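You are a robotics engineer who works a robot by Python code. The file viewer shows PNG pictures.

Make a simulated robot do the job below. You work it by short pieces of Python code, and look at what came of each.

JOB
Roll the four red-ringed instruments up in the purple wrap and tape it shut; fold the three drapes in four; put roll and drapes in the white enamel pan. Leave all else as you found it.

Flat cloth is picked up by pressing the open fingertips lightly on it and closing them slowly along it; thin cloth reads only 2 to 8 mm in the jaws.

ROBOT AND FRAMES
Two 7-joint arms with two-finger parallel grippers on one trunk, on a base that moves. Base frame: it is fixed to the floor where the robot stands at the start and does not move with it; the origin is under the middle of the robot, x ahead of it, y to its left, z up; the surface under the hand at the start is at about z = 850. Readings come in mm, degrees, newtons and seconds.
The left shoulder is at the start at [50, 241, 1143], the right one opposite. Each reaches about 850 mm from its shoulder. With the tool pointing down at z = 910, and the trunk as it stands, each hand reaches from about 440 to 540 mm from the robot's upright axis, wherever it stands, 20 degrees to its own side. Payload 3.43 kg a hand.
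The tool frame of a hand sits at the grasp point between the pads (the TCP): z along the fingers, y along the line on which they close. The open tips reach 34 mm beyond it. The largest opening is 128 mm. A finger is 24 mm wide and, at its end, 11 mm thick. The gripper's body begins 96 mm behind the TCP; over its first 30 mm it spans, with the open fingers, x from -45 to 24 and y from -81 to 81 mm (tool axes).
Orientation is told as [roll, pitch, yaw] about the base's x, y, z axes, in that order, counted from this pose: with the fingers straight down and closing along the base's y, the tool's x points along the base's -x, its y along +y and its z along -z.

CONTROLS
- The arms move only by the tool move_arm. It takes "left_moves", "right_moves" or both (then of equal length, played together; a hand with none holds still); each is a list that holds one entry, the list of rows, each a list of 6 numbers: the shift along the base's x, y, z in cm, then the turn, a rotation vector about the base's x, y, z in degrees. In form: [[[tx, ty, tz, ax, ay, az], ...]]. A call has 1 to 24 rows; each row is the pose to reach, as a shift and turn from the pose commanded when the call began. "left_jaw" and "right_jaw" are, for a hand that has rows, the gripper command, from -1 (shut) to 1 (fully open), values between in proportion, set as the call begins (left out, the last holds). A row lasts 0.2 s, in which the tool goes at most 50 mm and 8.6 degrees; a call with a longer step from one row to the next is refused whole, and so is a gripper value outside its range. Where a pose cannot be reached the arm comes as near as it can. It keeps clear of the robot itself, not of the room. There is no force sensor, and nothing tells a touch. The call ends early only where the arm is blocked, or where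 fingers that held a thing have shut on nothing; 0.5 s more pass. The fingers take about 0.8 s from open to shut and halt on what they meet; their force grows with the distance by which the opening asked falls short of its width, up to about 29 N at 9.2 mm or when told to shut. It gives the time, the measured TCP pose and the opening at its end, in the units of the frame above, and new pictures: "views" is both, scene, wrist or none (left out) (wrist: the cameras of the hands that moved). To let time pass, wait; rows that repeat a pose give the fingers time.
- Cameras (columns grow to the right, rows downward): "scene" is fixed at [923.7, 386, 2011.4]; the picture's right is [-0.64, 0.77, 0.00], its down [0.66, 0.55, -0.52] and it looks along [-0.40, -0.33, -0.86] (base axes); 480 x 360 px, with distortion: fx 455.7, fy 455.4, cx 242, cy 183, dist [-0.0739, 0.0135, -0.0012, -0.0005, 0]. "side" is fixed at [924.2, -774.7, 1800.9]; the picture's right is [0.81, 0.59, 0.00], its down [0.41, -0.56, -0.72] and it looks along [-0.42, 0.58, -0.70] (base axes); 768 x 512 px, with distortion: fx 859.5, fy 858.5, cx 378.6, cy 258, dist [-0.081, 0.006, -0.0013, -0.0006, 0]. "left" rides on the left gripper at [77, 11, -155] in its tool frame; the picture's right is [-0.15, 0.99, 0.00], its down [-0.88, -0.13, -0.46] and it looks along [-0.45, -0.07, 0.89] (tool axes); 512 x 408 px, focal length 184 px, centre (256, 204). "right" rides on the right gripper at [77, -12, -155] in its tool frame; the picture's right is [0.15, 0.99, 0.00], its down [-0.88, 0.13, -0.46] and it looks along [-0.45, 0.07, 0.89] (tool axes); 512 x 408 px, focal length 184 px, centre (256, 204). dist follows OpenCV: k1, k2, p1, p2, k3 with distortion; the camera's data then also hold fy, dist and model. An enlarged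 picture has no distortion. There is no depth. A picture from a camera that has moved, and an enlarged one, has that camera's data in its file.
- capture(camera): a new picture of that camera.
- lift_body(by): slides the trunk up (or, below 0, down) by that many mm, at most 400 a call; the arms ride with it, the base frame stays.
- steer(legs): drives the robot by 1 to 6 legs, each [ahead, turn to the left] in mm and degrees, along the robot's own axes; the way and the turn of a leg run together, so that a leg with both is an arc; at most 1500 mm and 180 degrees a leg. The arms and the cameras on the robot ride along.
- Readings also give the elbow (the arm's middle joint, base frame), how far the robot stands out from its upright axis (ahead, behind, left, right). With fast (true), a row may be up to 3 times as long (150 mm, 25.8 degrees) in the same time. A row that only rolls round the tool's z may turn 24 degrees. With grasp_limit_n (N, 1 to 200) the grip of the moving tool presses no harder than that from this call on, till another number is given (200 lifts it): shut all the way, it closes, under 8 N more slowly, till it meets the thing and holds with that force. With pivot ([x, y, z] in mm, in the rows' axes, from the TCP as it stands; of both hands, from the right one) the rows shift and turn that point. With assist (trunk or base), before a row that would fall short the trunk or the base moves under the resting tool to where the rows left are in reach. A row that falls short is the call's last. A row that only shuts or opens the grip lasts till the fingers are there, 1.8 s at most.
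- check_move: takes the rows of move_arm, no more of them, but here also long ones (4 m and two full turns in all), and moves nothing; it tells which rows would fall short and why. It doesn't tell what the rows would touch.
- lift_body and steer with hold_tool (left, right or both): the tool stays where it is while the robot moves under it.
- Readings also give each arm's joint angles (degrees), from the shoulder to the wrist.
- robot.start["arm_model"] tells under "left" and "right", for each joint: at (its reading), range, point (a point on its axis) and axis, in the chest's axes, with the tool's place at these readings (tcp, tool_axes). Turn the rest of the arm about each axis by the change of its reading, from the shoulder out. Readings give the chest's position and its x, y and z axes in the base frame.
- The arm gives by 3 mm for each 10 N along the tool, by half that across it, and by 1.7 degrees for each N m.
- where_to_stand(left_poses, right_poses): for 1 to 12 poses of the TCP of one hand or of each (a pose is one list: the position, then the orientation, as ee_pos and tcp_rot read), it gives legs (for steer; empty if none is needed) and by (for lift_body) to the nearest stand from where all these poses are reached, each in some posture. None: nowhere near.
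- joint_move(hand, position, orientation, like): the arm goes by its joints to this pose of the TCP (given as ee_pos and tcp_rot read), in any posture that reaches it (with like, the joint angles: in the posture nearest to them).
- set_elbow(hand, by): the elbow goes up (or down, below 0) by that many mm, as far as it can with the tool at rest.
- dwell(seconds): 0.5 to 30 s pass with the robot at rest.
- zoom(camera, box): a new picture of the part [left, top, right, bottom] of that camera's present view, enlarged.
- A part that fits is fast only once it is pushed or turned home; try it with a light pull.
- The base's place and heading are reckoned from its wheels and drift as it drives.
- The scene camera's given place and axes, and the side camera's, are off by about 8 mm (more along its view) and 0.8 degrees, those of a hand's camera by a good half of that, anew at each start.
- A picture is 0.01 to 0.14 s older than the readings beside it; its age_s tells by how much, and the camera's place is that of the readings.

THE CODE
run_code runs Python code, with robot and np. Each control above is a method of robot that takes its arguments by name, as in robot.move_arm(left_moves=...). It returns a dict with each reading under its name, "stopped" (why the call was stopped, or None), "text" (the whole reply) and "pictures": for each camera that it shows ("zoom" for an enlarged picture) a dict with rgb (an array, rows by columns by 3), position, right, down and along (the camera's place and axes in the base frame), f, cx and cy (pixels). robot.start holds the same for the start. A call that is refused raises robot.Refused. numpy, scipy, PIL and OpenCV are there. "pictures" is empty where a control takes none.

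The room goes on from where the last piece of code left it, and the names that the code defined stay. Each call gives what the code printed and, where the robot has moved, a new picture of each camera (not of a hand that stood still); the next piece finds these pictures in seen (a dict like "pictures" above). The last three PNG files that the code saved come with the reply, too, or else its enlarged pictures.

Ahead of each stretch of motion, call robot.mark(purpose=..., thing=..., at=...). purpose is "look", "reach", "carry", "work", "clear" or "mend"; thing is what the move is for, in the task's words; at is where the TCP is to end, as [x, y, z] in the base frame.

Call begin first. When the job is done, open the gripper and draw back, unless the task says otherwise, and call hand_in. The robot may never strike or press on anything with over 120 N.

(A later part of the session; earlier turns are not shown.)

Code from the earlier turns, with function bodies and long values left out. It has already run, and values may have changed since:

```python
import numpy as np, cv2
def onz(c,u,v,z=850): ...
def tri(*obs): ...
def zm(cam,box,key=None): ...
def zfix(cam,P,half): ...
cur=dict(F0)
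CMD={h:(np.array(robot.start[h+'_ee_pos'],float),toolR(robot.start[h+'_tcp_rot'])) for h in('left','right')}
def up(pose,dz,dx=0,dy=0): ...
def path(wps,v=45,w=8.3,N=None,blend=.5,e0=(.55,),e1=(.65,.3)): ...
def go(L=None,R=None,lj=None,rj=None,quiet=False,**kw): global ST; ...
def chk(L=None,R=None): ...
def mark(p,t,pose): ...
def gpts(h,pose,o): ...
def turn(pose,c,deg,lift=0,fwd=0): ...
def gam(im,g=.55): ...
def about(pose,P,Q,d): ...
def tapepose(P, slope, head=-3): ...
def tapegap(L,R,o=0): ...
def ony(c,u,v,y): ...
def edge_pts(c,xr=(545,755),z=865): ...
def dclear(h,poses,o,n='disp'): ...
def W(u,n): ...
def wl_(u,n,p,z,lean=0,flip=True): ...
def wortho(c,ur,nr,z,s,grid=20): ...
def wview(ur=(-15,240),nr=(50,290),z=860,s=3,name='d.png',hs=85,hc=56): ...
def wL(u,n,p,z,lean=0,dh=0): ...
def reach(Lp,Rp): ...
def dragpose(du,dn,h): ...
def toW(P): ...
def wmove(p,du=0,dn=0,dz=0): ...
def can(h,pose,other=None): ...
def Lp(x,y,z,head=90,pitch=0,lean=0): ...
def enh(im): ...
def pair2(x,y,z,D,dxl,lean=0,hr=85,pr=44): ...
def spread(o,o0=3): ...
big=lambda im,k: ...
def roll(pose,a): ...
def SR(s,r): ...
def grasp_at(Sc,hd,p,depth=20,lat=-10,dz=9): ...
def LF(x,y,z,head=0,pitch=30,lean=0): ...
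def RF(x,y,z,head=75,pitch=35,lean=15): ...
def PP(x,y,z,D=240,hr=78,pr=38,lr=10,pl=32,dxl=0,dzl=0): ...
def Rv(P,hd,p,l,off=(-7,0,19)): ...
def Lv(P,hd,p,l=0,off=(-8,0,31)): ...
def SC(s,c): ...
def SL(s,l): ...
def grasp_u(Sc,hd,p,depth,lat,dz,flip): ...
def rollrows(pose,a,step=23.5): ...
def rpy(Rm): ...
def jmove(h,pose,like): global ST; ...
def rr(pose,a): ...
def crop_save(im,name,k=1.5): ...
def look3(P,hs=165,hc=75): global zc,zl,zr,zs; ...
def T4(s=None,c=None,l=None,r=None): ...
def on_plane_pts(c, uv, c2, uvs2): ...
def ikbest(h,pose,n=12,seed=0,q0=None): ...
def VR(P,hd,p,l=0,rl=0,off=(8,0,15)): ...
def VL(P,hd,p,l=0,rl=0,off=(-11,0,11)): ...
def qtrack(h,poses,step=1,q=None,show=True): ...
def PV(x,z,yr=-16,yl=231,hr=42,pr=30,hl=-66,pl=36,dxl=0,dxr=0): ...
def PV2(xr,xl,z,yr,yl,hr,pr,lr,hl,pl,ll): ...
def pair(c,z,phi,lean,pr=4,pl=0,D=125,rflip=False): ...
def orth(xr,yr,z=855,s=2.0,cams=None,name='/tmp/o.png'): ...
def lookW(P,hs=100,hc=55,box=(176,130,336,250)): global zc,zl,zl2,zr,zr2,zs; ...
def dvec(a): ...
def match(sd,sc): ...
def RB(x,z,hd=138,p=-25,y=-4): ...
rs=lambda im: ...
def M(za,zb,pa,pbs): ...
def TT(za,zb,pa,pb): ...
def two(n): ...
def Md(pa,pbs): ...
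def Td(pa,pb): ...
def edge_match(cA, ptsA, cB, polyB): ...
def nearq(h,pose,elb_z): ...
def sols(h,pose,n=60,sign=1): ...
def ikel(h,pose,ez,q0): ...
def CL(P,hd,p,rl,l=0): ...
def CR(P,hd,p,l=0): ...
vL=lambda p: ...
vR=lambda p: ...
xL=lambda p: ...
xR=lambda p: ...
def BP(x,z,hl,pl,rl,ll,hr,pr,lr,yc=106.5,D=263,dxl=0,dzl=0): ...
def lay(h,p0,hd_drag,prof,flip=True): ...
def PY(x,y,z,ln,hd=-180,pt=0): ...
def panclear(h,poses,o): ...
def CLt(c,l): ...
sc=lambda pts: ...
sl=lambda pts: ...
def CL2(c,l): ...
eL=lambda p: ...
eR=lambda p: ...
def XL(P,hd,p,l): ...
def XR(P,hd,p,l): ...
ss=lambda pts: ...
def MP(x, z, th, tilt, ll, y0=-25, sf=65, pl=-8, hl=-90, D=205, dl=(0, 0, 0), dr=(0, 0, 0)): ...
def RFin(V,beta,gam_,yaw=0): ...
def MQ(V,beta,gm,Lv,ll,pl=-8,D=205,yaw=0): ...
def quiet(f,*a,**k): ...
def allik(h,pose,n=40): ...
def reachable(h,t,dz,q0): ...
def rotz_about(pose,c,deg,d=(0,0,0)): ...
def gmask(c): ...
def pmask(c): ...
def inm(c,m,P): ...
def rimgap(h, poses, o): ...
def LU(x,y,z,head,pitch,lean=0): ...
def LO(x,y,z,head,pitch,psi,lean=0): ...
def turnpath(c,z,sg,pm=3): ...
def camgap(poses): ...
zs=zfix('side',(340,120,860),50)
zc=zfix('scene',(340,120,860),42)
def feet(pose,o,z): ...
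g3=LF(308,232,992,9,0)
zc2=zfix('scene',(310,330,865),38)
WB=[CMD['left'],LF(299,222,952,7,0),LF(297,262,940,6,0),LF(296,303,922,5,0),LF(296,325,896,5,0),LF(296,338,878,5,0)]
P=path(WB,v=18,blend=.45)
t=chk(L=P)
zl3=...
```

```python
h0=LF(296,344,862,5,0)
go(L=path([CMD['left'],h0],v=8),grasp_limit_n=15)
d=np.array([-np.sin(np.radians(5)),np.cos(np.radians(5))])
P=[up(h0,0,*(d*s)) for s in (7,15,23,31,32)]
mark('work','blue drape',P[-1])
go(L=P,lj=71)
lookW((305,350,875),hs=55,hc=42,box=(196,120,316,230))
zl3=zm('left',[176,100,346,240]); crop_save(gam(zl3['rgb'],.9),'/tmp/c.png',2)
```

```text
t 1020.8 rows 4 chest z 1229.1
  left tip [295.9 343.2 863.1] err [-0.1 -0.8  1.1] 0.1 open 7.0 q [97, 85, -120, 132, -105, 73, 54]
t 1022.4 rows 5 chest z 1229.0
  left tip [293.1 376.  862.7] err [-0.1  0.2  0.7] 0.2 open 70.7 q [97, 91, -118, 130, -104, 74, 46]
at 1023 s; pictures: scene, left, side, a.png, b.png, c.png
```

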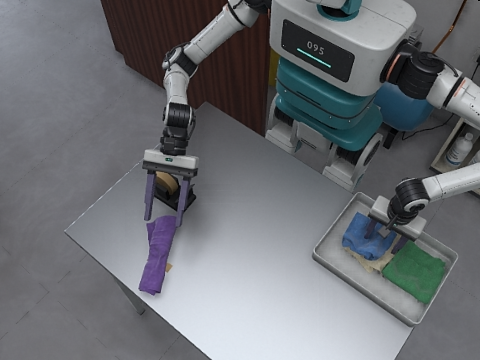

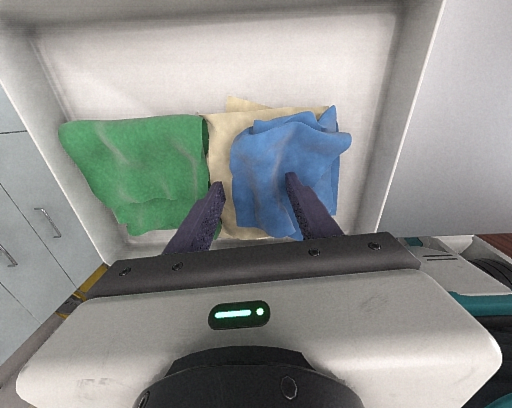

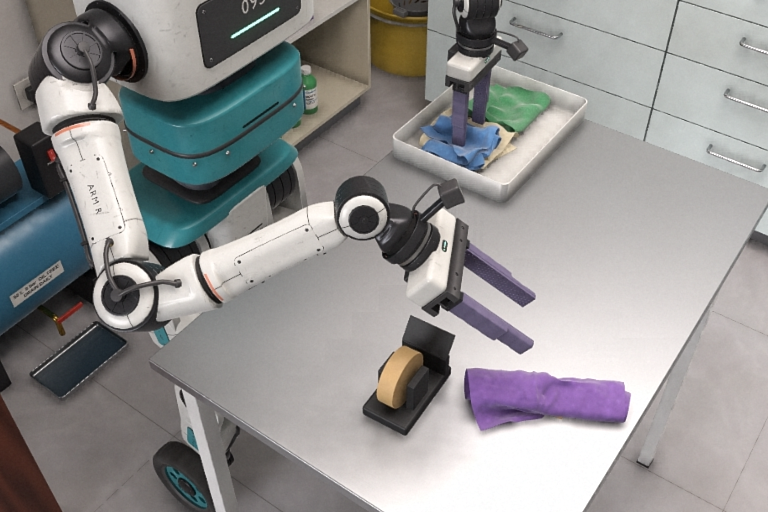

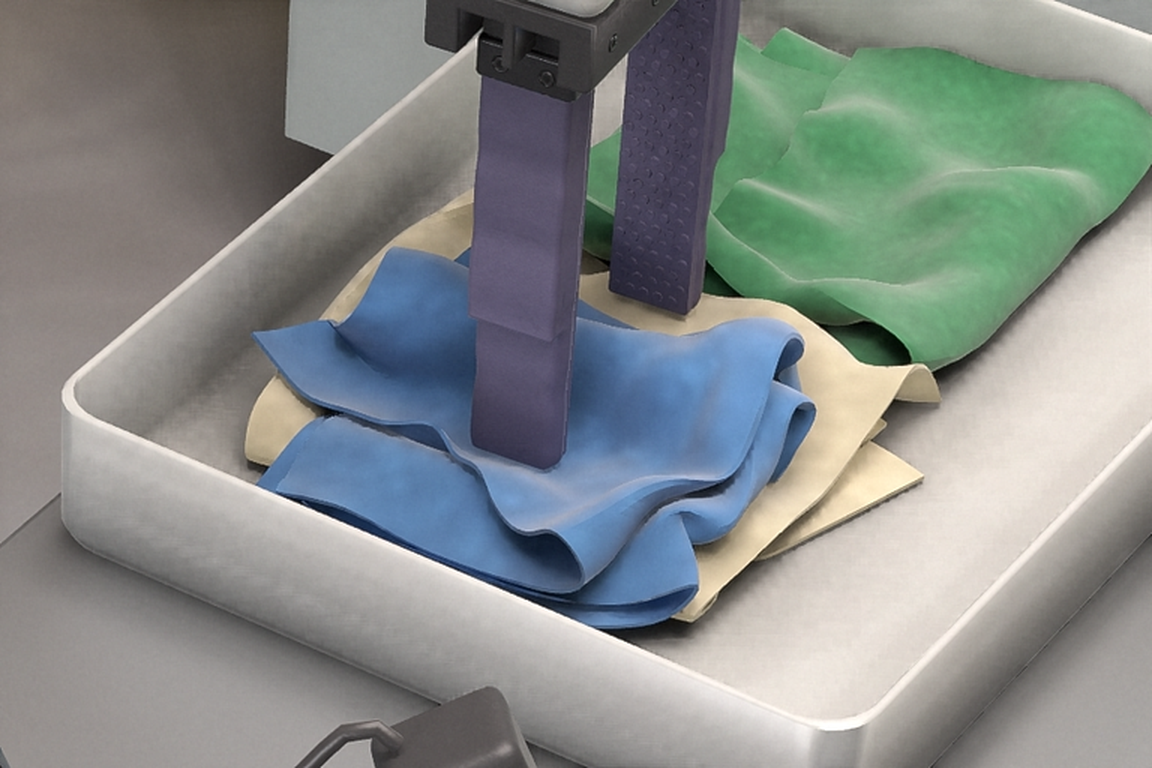

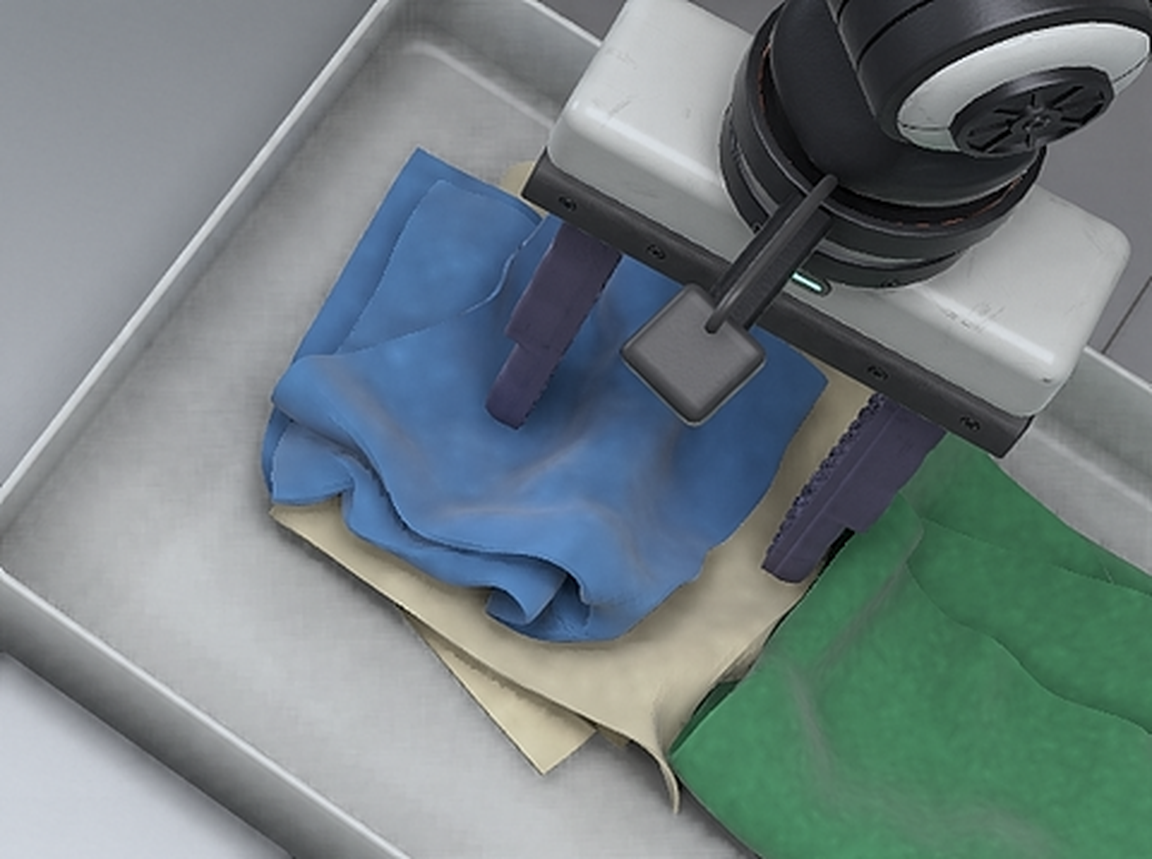

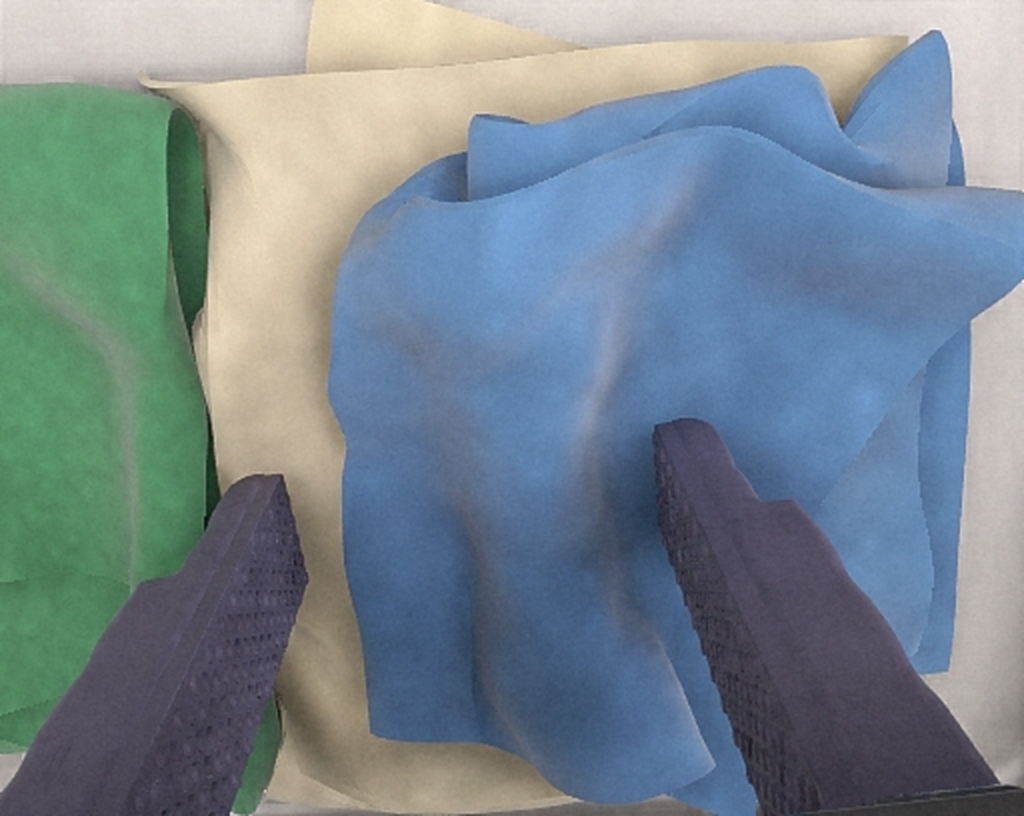

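```python
h1=up(CMD['left'],48,0,-4)
mark('clear','blue drape',h1)
go(L=path([CMD['left'],h1],v=18))
lookW((305,350,875),hs=55,hc=42,box=(196,120,316,230))
zl3=zm('left',[186,110,336,235]); crop_save(gam(zl3['rgb'],.9),'/tmp/c.png',2)
```

```text
t 1024.1 rows 5 chest z 1229.0
  left tip [292.6 371.7 910. ] err [-0.6 -0.1  0. ] 0.1 open 70.7 q [101, 93, -112, 133, -98, 82, 46]
at 1024 s; pictures: scene, left, side, a.png, b.png, c.png
```

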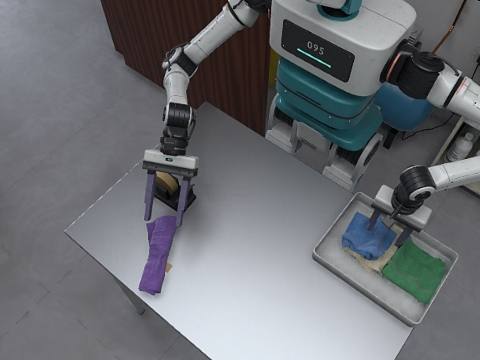

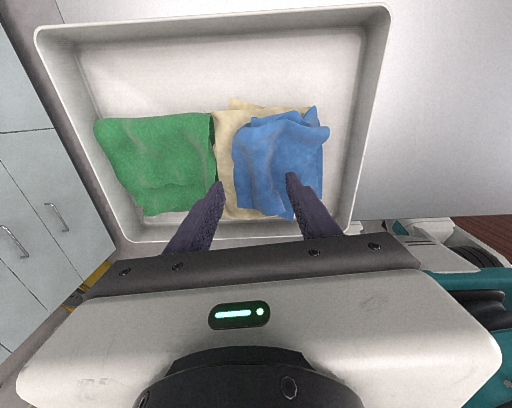

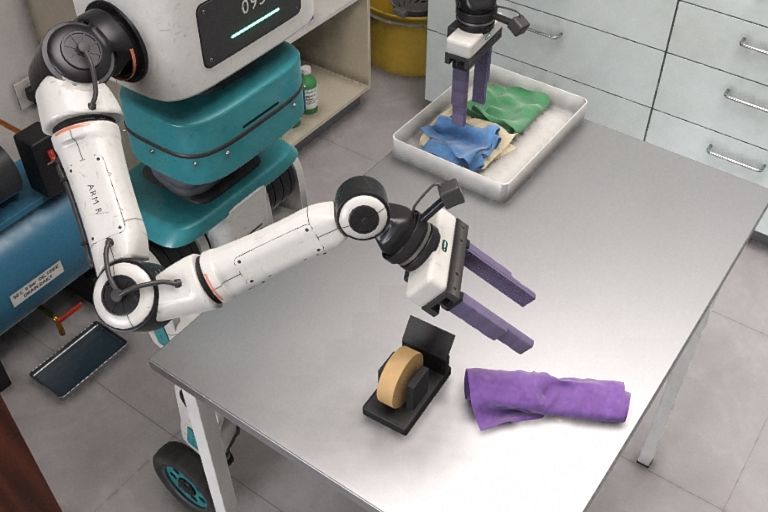

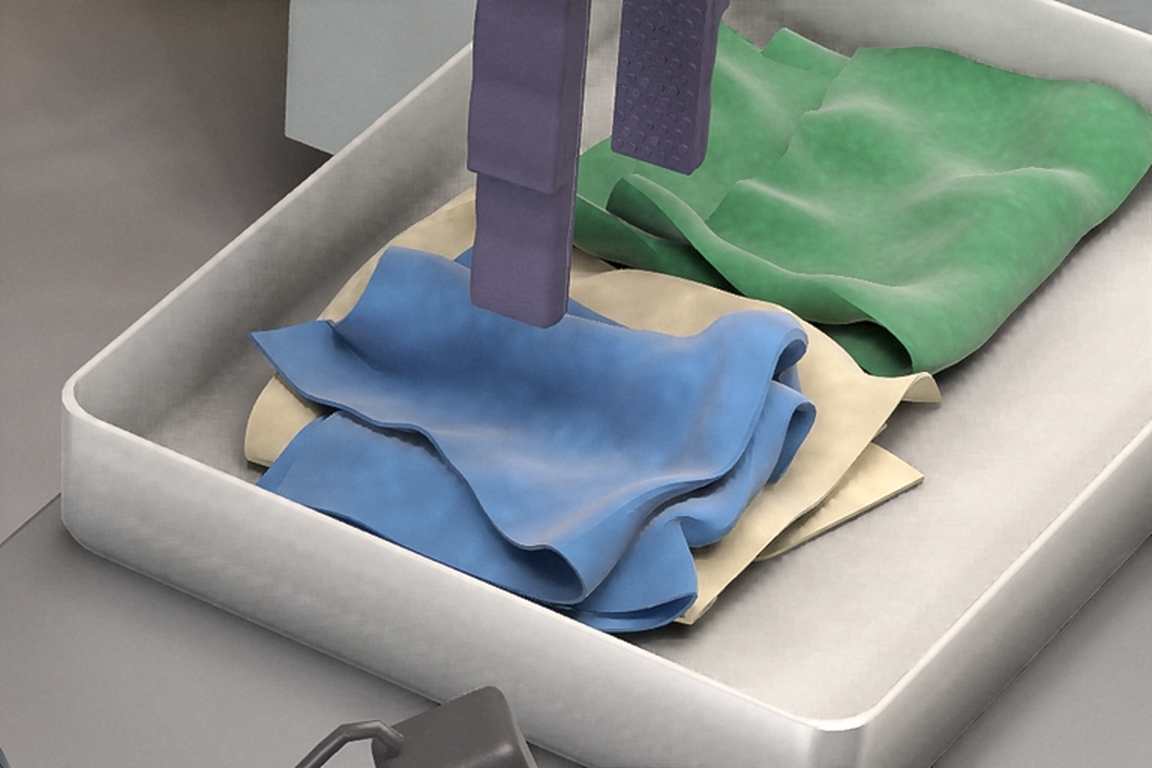

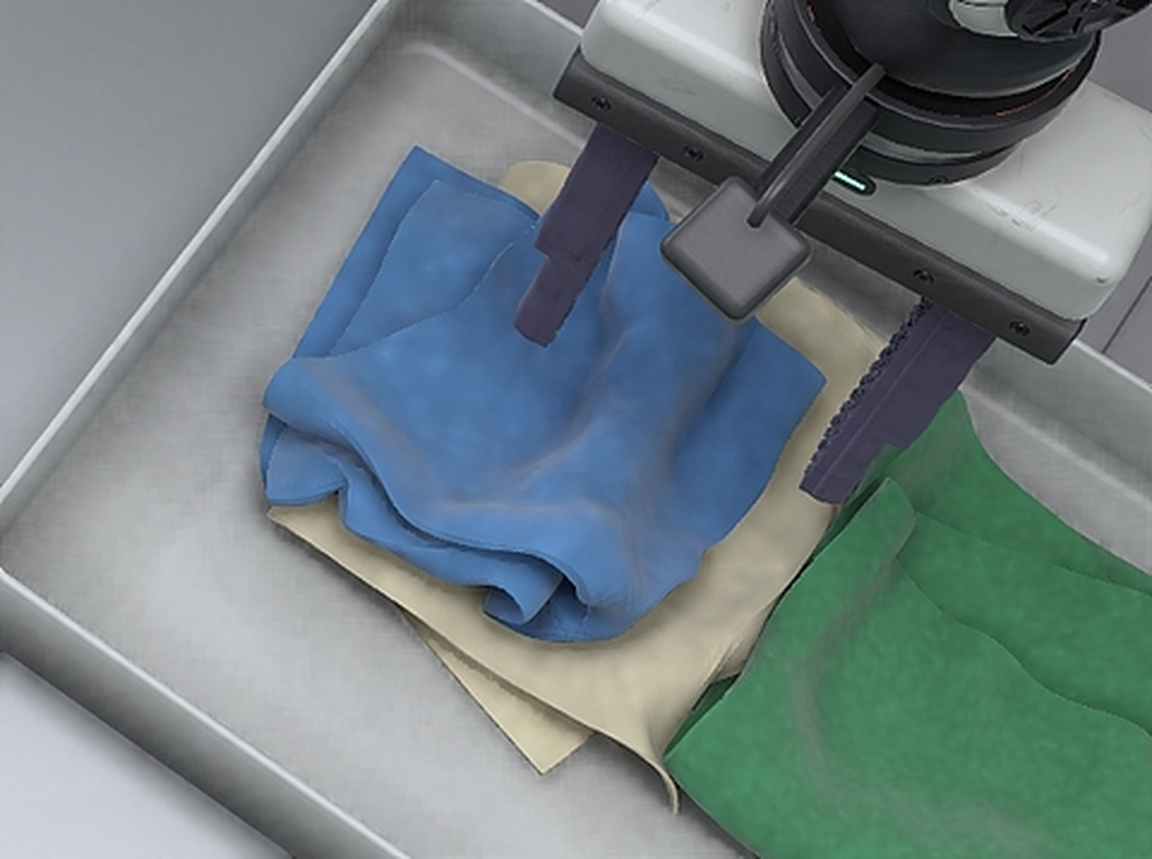

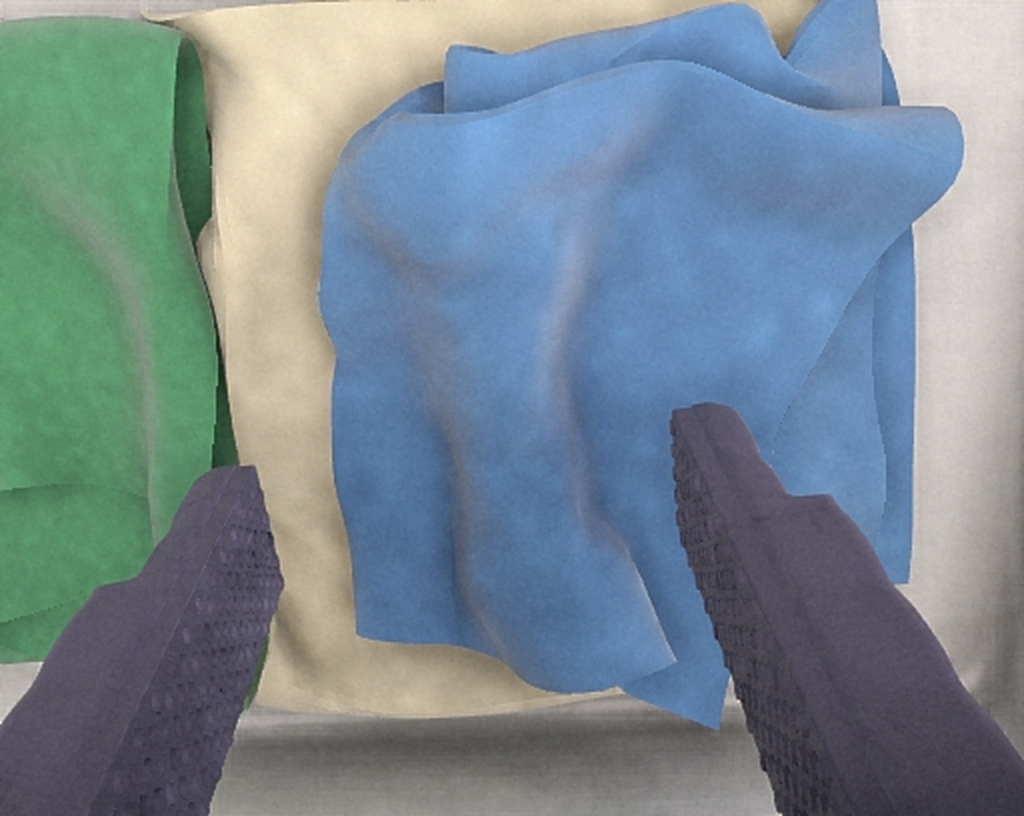

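```python
print('top corner',tri((zs,250/1.5,332/1.5),(zl3,718/2,729/2)))
print('bottom corner',tri((zc,415/2.4,147/2.4),(zl3,908/2,583/2)))
print('2nd corner',onz(zc,436/2.4,181/2.4,868).round())
print('ridge end',tri((zs,333/1.5,322/1.5),(zl3,675/2,660/2)), tri((zs,388/1.5,248/1.5),(zl3,675/2,660/2)), tri((zs,388/1.5,248/1.5),(zc,620/2.4,212/2.4)))
print('spine -x',tri((zc,826/2.4,378/2.4),(zl3,357/2,634/2)))
print('spine mid',tri((zc,705/2.4,550/2.4),(zl3,335/2,345/2)))
print('loop top',T4(s=(790,330),c=(585,605)))
print('top fold end',T4(s=(578,598),c=(264,403)))
print('beige corner',T4(s=(924,479),c=(542,774)),T4(s=(940,400),c=(677,810)))
print('green top fold end',T4(s=(625,177),c=(888,480)))
zs2=zfix('side',(320,400,865),75); zc2=zfix('scene',(320,400,865),62)
orth((200,450),(240,565),z=868,s=2.3,cams=(zs2,zc2),name='/tmp/c.png')
zs3=zfix('side',(270,330,875),22); crop_save(gam(zs3['rgb'],.8),'/tmp/a.png',1.5)
zl4=zm('left',[226,150,326,235]); crop_save(gam(zl4['rgb'],.8),'/tmp/b.png',2)
```

```text
top corner (array([221.6, 322.7, 874.2]), array([1.5, 1.5]))
bottom corner (array([235. , 269. , 833.3]), array([1.3, 1.3]))
2nd corner [259. 282. 868.]
ridge end (array([241.7, 333.1, 879.2]), array([2.3, 2.3])) (array([255.8, 337. , 905.5]), array([3.1, 3.1])) (array([259.4, 329.5, 911.9]), array([2.1, 2.1]))
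spine -x (array([266.4, 396.3, 903.1]), array([0.7, 0.7]))
spine mid (array([315.2, 396.6, 878.5]), array([0.7, 0.7]))
loop top (array([353.8, 378.7, 895.7]), array([3.4, 3.4]))
top fold end (array([348.3, 281.1, 870.2]), array([0.1, 0.1]))
beige corner (array([386.4, 393.9, 855.7]), array([0.4, 0.4])) (array([373. , 426.6, 856.1]), array([0.3, 0.3]))
green top fold end (array([273.7, 423.9, 889.4]), array([0.1, 0.1]))
at 1024 s; pictures: c.png, a.png, b.png
```

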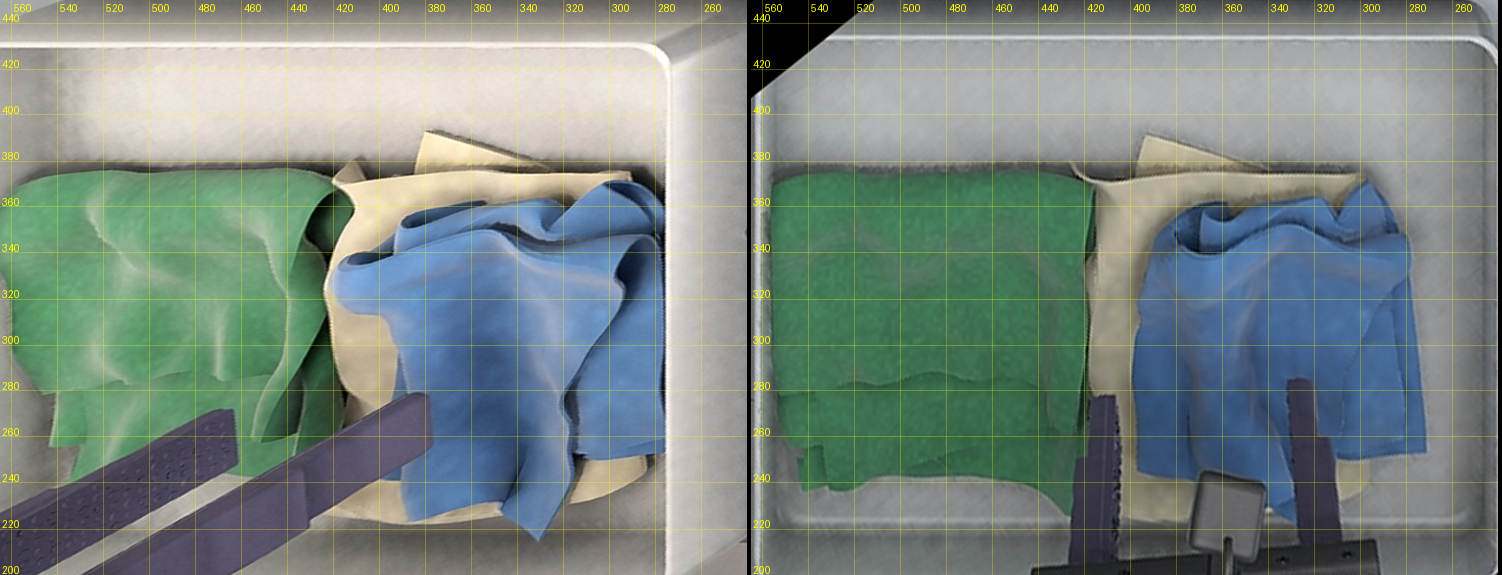

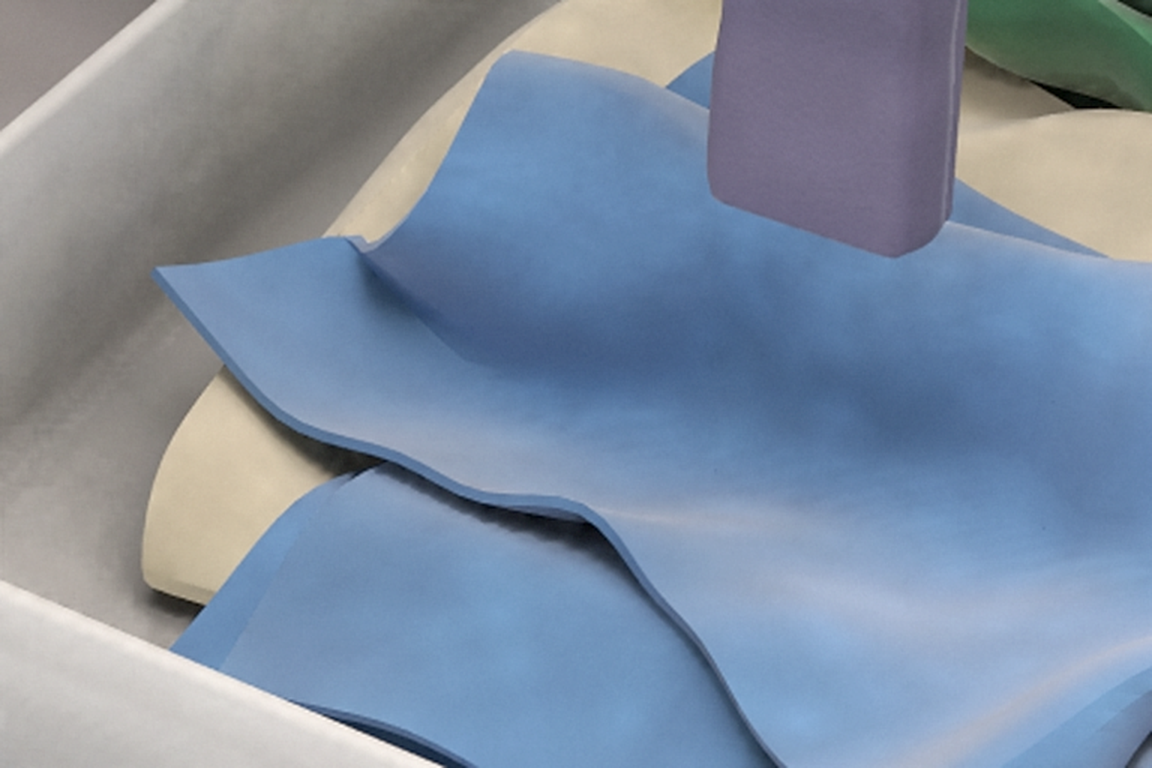

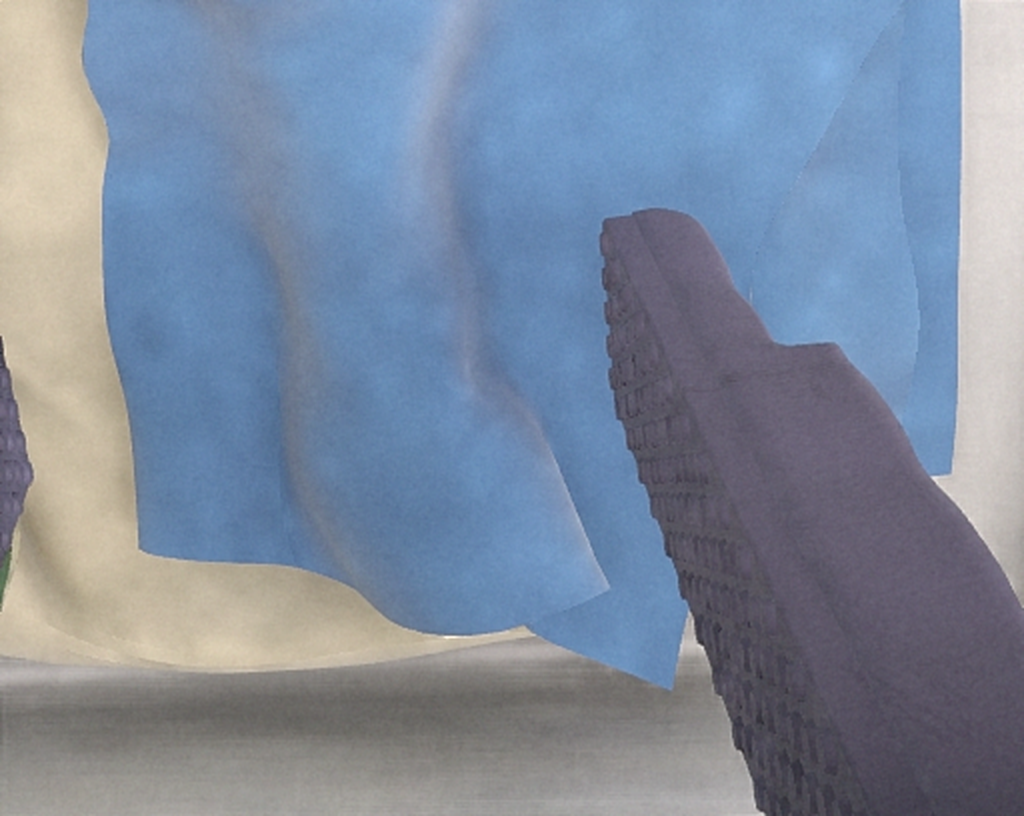

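```python
zc3=zfix('scene',(280,310,872),20); crop_save(gam(zc3['rgb'],.7),'/tmp/b.png',2.4)
zs4=zfix('side',(280,315,872),28); crop_save(gam(zs4['rgb'],.8),'/tmp/a.png',1.5)
```

```text
at 1024 s; pictures: b.png, a.png
```

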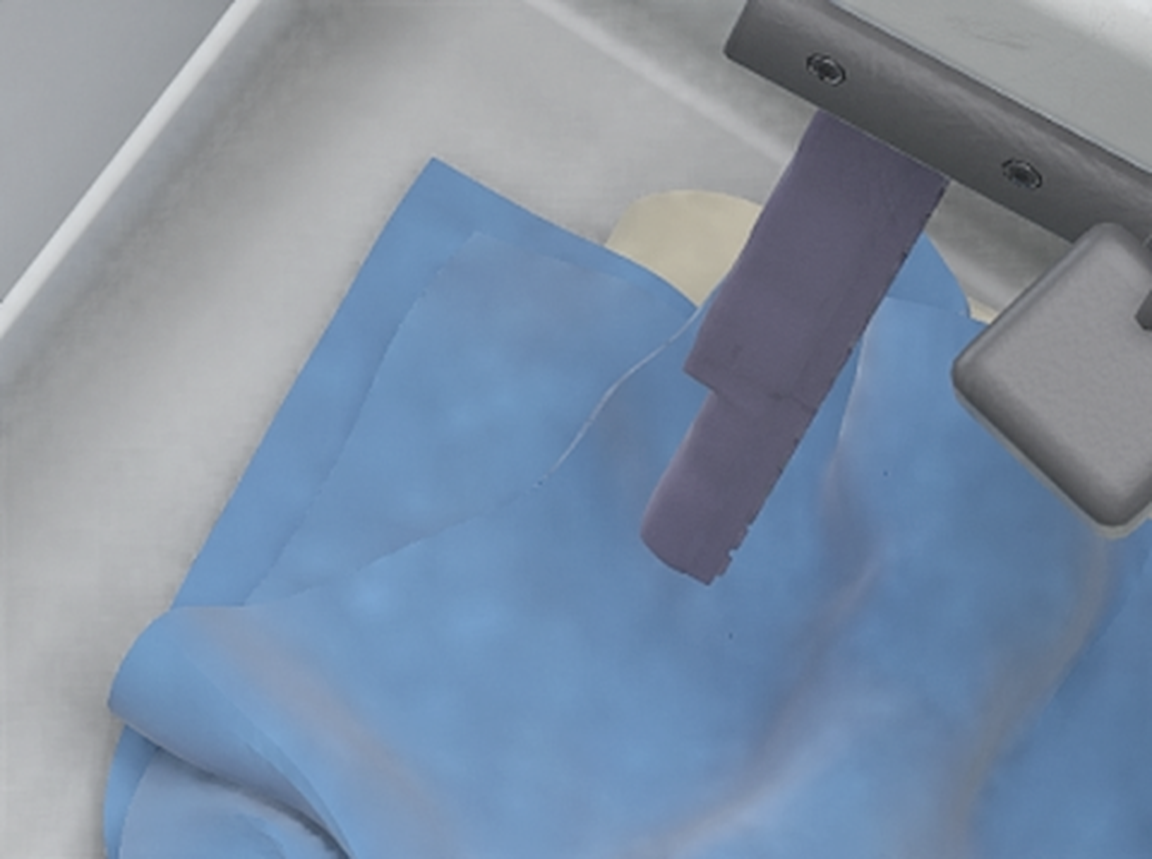

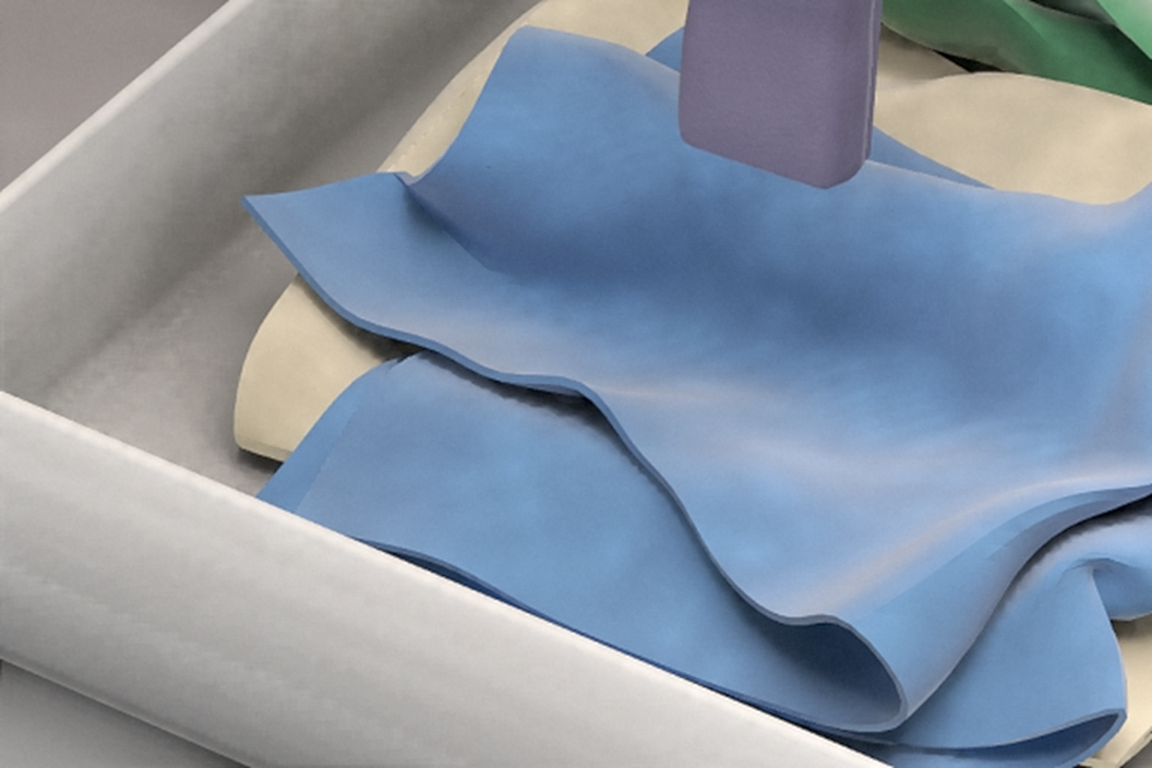

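```python
poly=np.array([(725,280),(697,308),(660,350),(610,392),(580,435),(550,473),(500,508),(400,549),(330,585),(250,604),(180,608)])/2.4
edge_match(zs4,np.array([(360,322),(420,342),(500,376),(580,387),(640,457),(690,530),(740,595),(800,620)])/1.5,zc3,poly)
poly2=np.array([(478,233),(430,290),(385,350),(330,470),(262,585)])/2.4
edge_match(zs4,np.array([(370,543),(430,555),(500,595)])/1.5,zc3,poly2)
poly3=np.array([(433,157),(520,208),(605,245),(660,275),(697,308)])/2.4
edge_match(zs4,np.array([(262,494),(300,440),(350,387),(400,358)])/1.5,zc3,poly3)
print(tri((zs4,403/1.5,175/1.5),(zc3,968/2.4,300/2.4)))
```

```text
[240. 215.] [([246.5, 311.7, 871.4], 0.3), ([246.5, 311.7, 871.4], 0.3)] min 0.3
[280. 228.] [([256.3, 310.9, 873.0], 0.0), ([256.3, 310.9, 873.0], 0.0)] min 0.0
[333. 251.] [([270.1, 309.1, 874.5], 0.0), ([270.1, 309.1, 874.5], 0.0)] min 0.0
[387. 258.] [([282.6, 308.9, 878.0], 0.0), ([282.6, 308.9, 878.0], 0.0)] min 0.0
[427. 305.] [([293.9, 306.3, 873.2], 0.1), ([294.0, 306.2, 873.2], 0.1)] min 0.1
[460. 353.] [([306.5, 298.9, 871.2], 0.0), ([306.5, 298.9, 871.2], 0.0)] min 0.0
[493. 397.] [([318.1, 292.8, 869.6], 0.1), ([318.3, 292.5, 869.8], 0.1)] min 0.1
[533. 413.] [([331.9, 284.6, 876.7], 0.0), ([331.9, 284.6, 876.7], 0.0)] min 0.0
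[247. 362.] [([268.1, 281.4, 863.1], 0.1), ([268.3, 281.4, 863.0], 0.1)] min 0.1
[287. 370.] [([277.4, 281.6, 865.1], 0.0), ([277.4, 281.6, 865.1], 0.0)] min 0.0
[333. 397.] [([287.8, 283.0, 862.1], 0.1), ([287.8, 283.0, 862.1], 0.1)] min 0.1
[175. 329.] [([249.2, 283.9, 861.6], 0.3), ([234.2, 308.0, 840.0], 0.0)] min 0.0
[200. 293.] [([258.1, 279.0, 877.0], 0.0), ([241.7, 305.2, 854.0], 0.0)] min 0.0
[233. 258.] [([261.0, 286.2, 882.5], 0.0), ([247.8, 307.5, 864.1], 0.0)] min 0.0
[267. 239.] [([268.8, 283.8, 893.0], 1.3), ([252.5, 311.0, 869.4], 0.8)] min 0.8
(array([234. , 338.6, 876. ]), array([1.4, 1.4]))
at 1024 s; pictures: none, as the robot has not moved
```

```python
s0=LF(263,319,912,3,0); s1=LF(263,321,867.5,3,0); s2=LF(274,291,863.5,3,0); s3=LF(282,287,925,3,0)
PA=path([CMD['left'],up(LF(275,335,925,4,0),0),s0,s1],v=16,blend=.3)
PB=path([s1,s2],v=8); PC=path([s2,LF(275,290,880,3,0),s3],v=18)
t=chk(L=PA+PB+PC); panclear('left',PA[2:]+PB+PC,0); panclear('left',PA[:3],50)
if 'every row' in t:
    mark('mend','blue drape',s2)
    go(L=PA+PB,lj=0)
    lookW((290,330,875),hs=45,hc=36,box=(196,120,316,230))
    zl3=zm('left',[176,110,326,235]); crop_save(gam(zl3['rgb'],.9),'/tmp/c.png',2)
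```

```text
chk 20 every row is in reach
pan walls {'fing': (23.4, 13), 'body': (91.5, 12), 'cam': (131.0, 12), 'wrist': (145.5, 12)} lowest finger z 863.5
pan walls {'fing': (48.7, 2), 'body': (142.6, 0), 'cam': (183.7, 0), 'wrist': (196.9, 0)} lowest finger z 912.8
t 1028.0 rows 15 chest z 1229.8
  left tip [273.7 291.1 864.2] err [-0.4  0.   0.7] 0.1 open 1.9 q [97, 77, -122, 140, -109, 73, 68]
at 1028 s; pictures: scene, left, side, a.png, b.png, c.png
```

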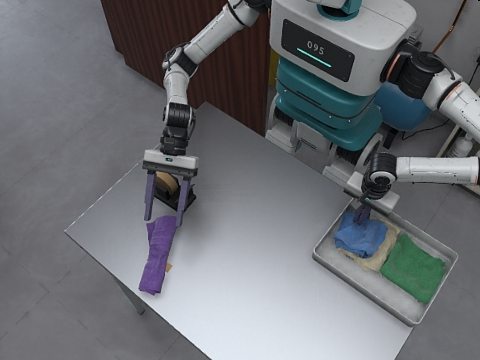

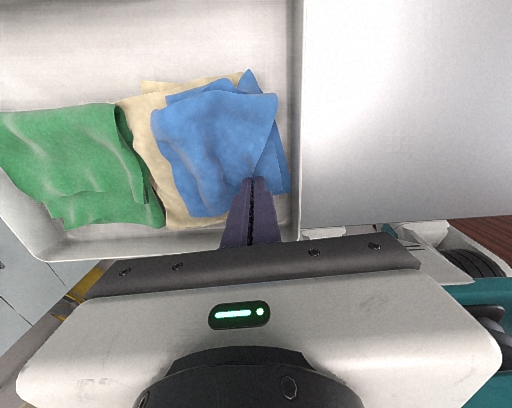

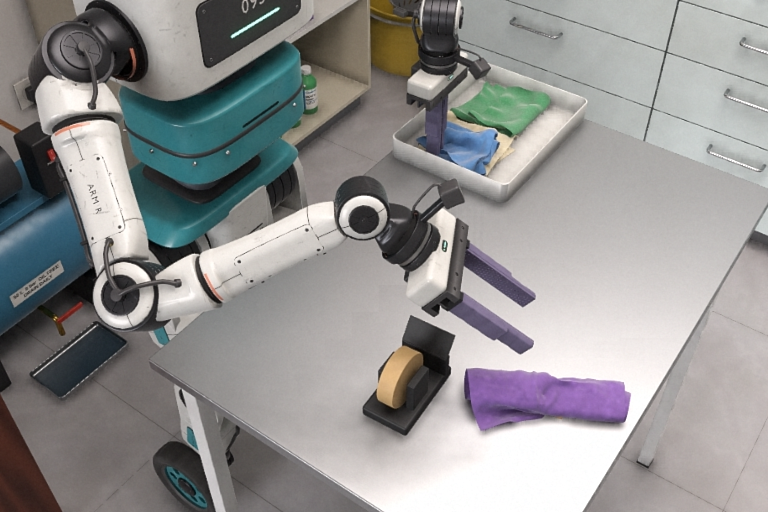

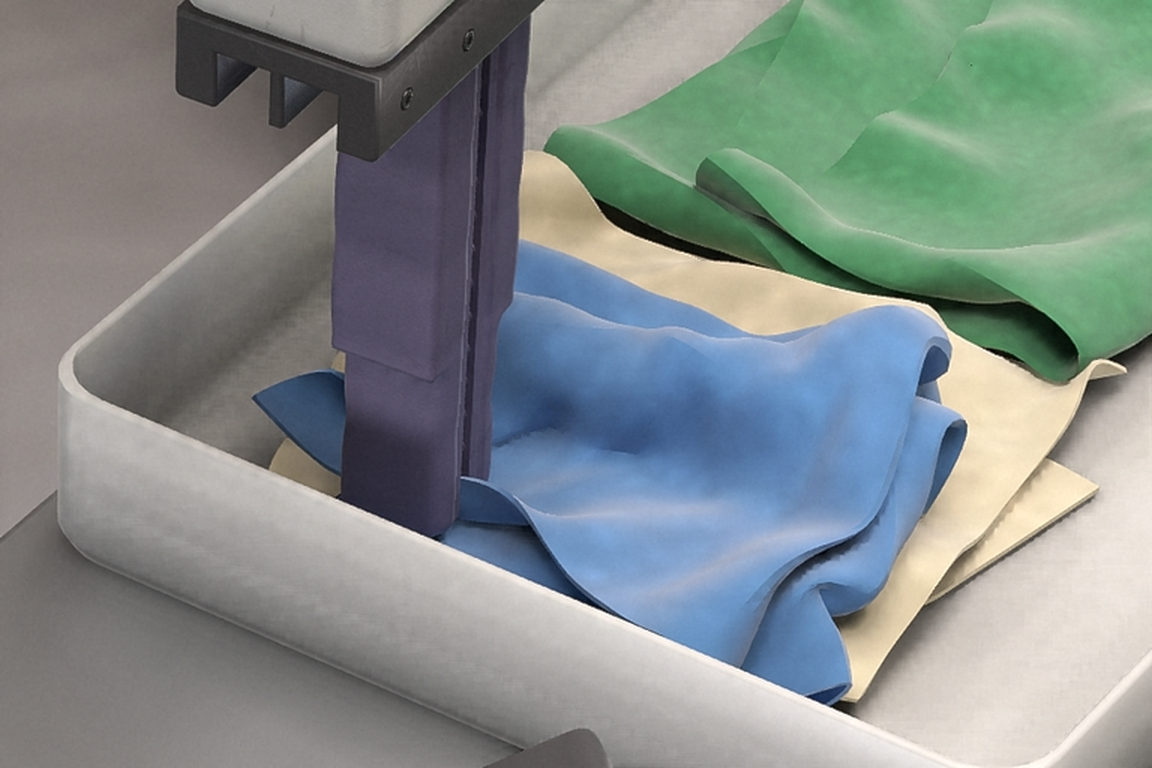

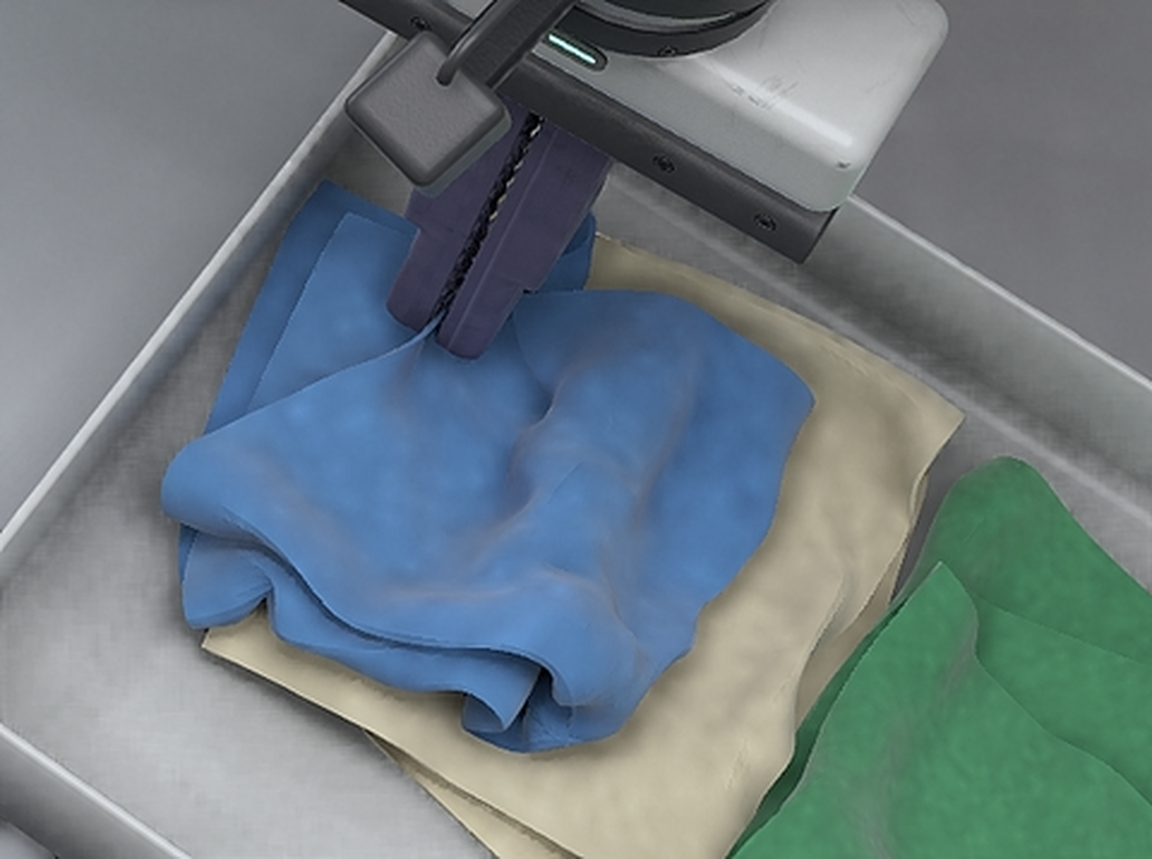

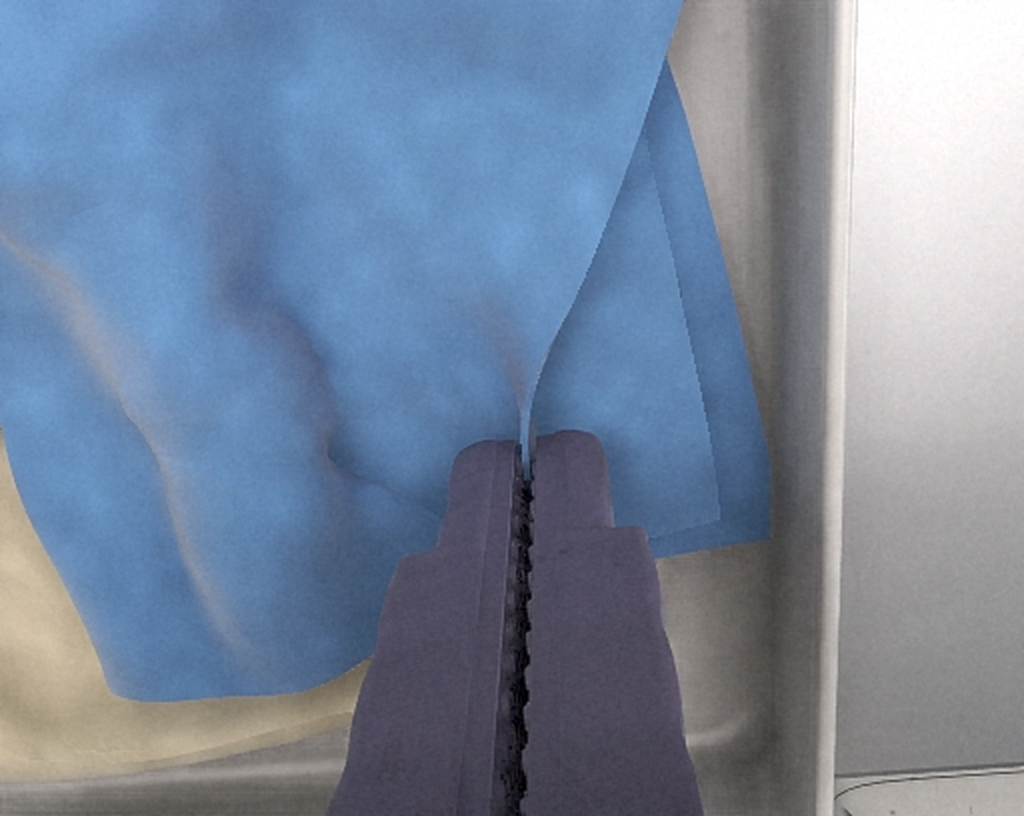

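```python
m1=LF(277,289,876,3,0); m2=LF(293,270,876,5,0)
P=path([CMD['left'],m1,m2],v=8,blend=.3)
t=chk(L=P); panclear('left',P,10)
if 'every row' in t:
    mark('mend','blue drape',m2)
    go(L=P)
    lookW((290,320,875),hs=45,hc=36,box=(196,120,316,230))
    zl3=zm('left',[166,100,326,235]); crop_save(gam(zl3['rgb'],.9),'/tmp/c.png',2)
```

```text
chk 7 every row is in reach
pan walls {'fing': (2.0, 6), 'body': (95.0, 0), 'cam': (134.4, 0), 'wrist': (149.0, 0)} lowest finger z 867.0
t 1029.8 rows 7 chest z 1229.8
  left tip [292.5 269.6 876.4] err [-0.6 -0.5  0.4] 0.2 open 1.9 q [97, 71, -119, 138, -105, 74, 73]
at 1030 s; pictures: scene, left, side, a.png, b.png, c.png
```

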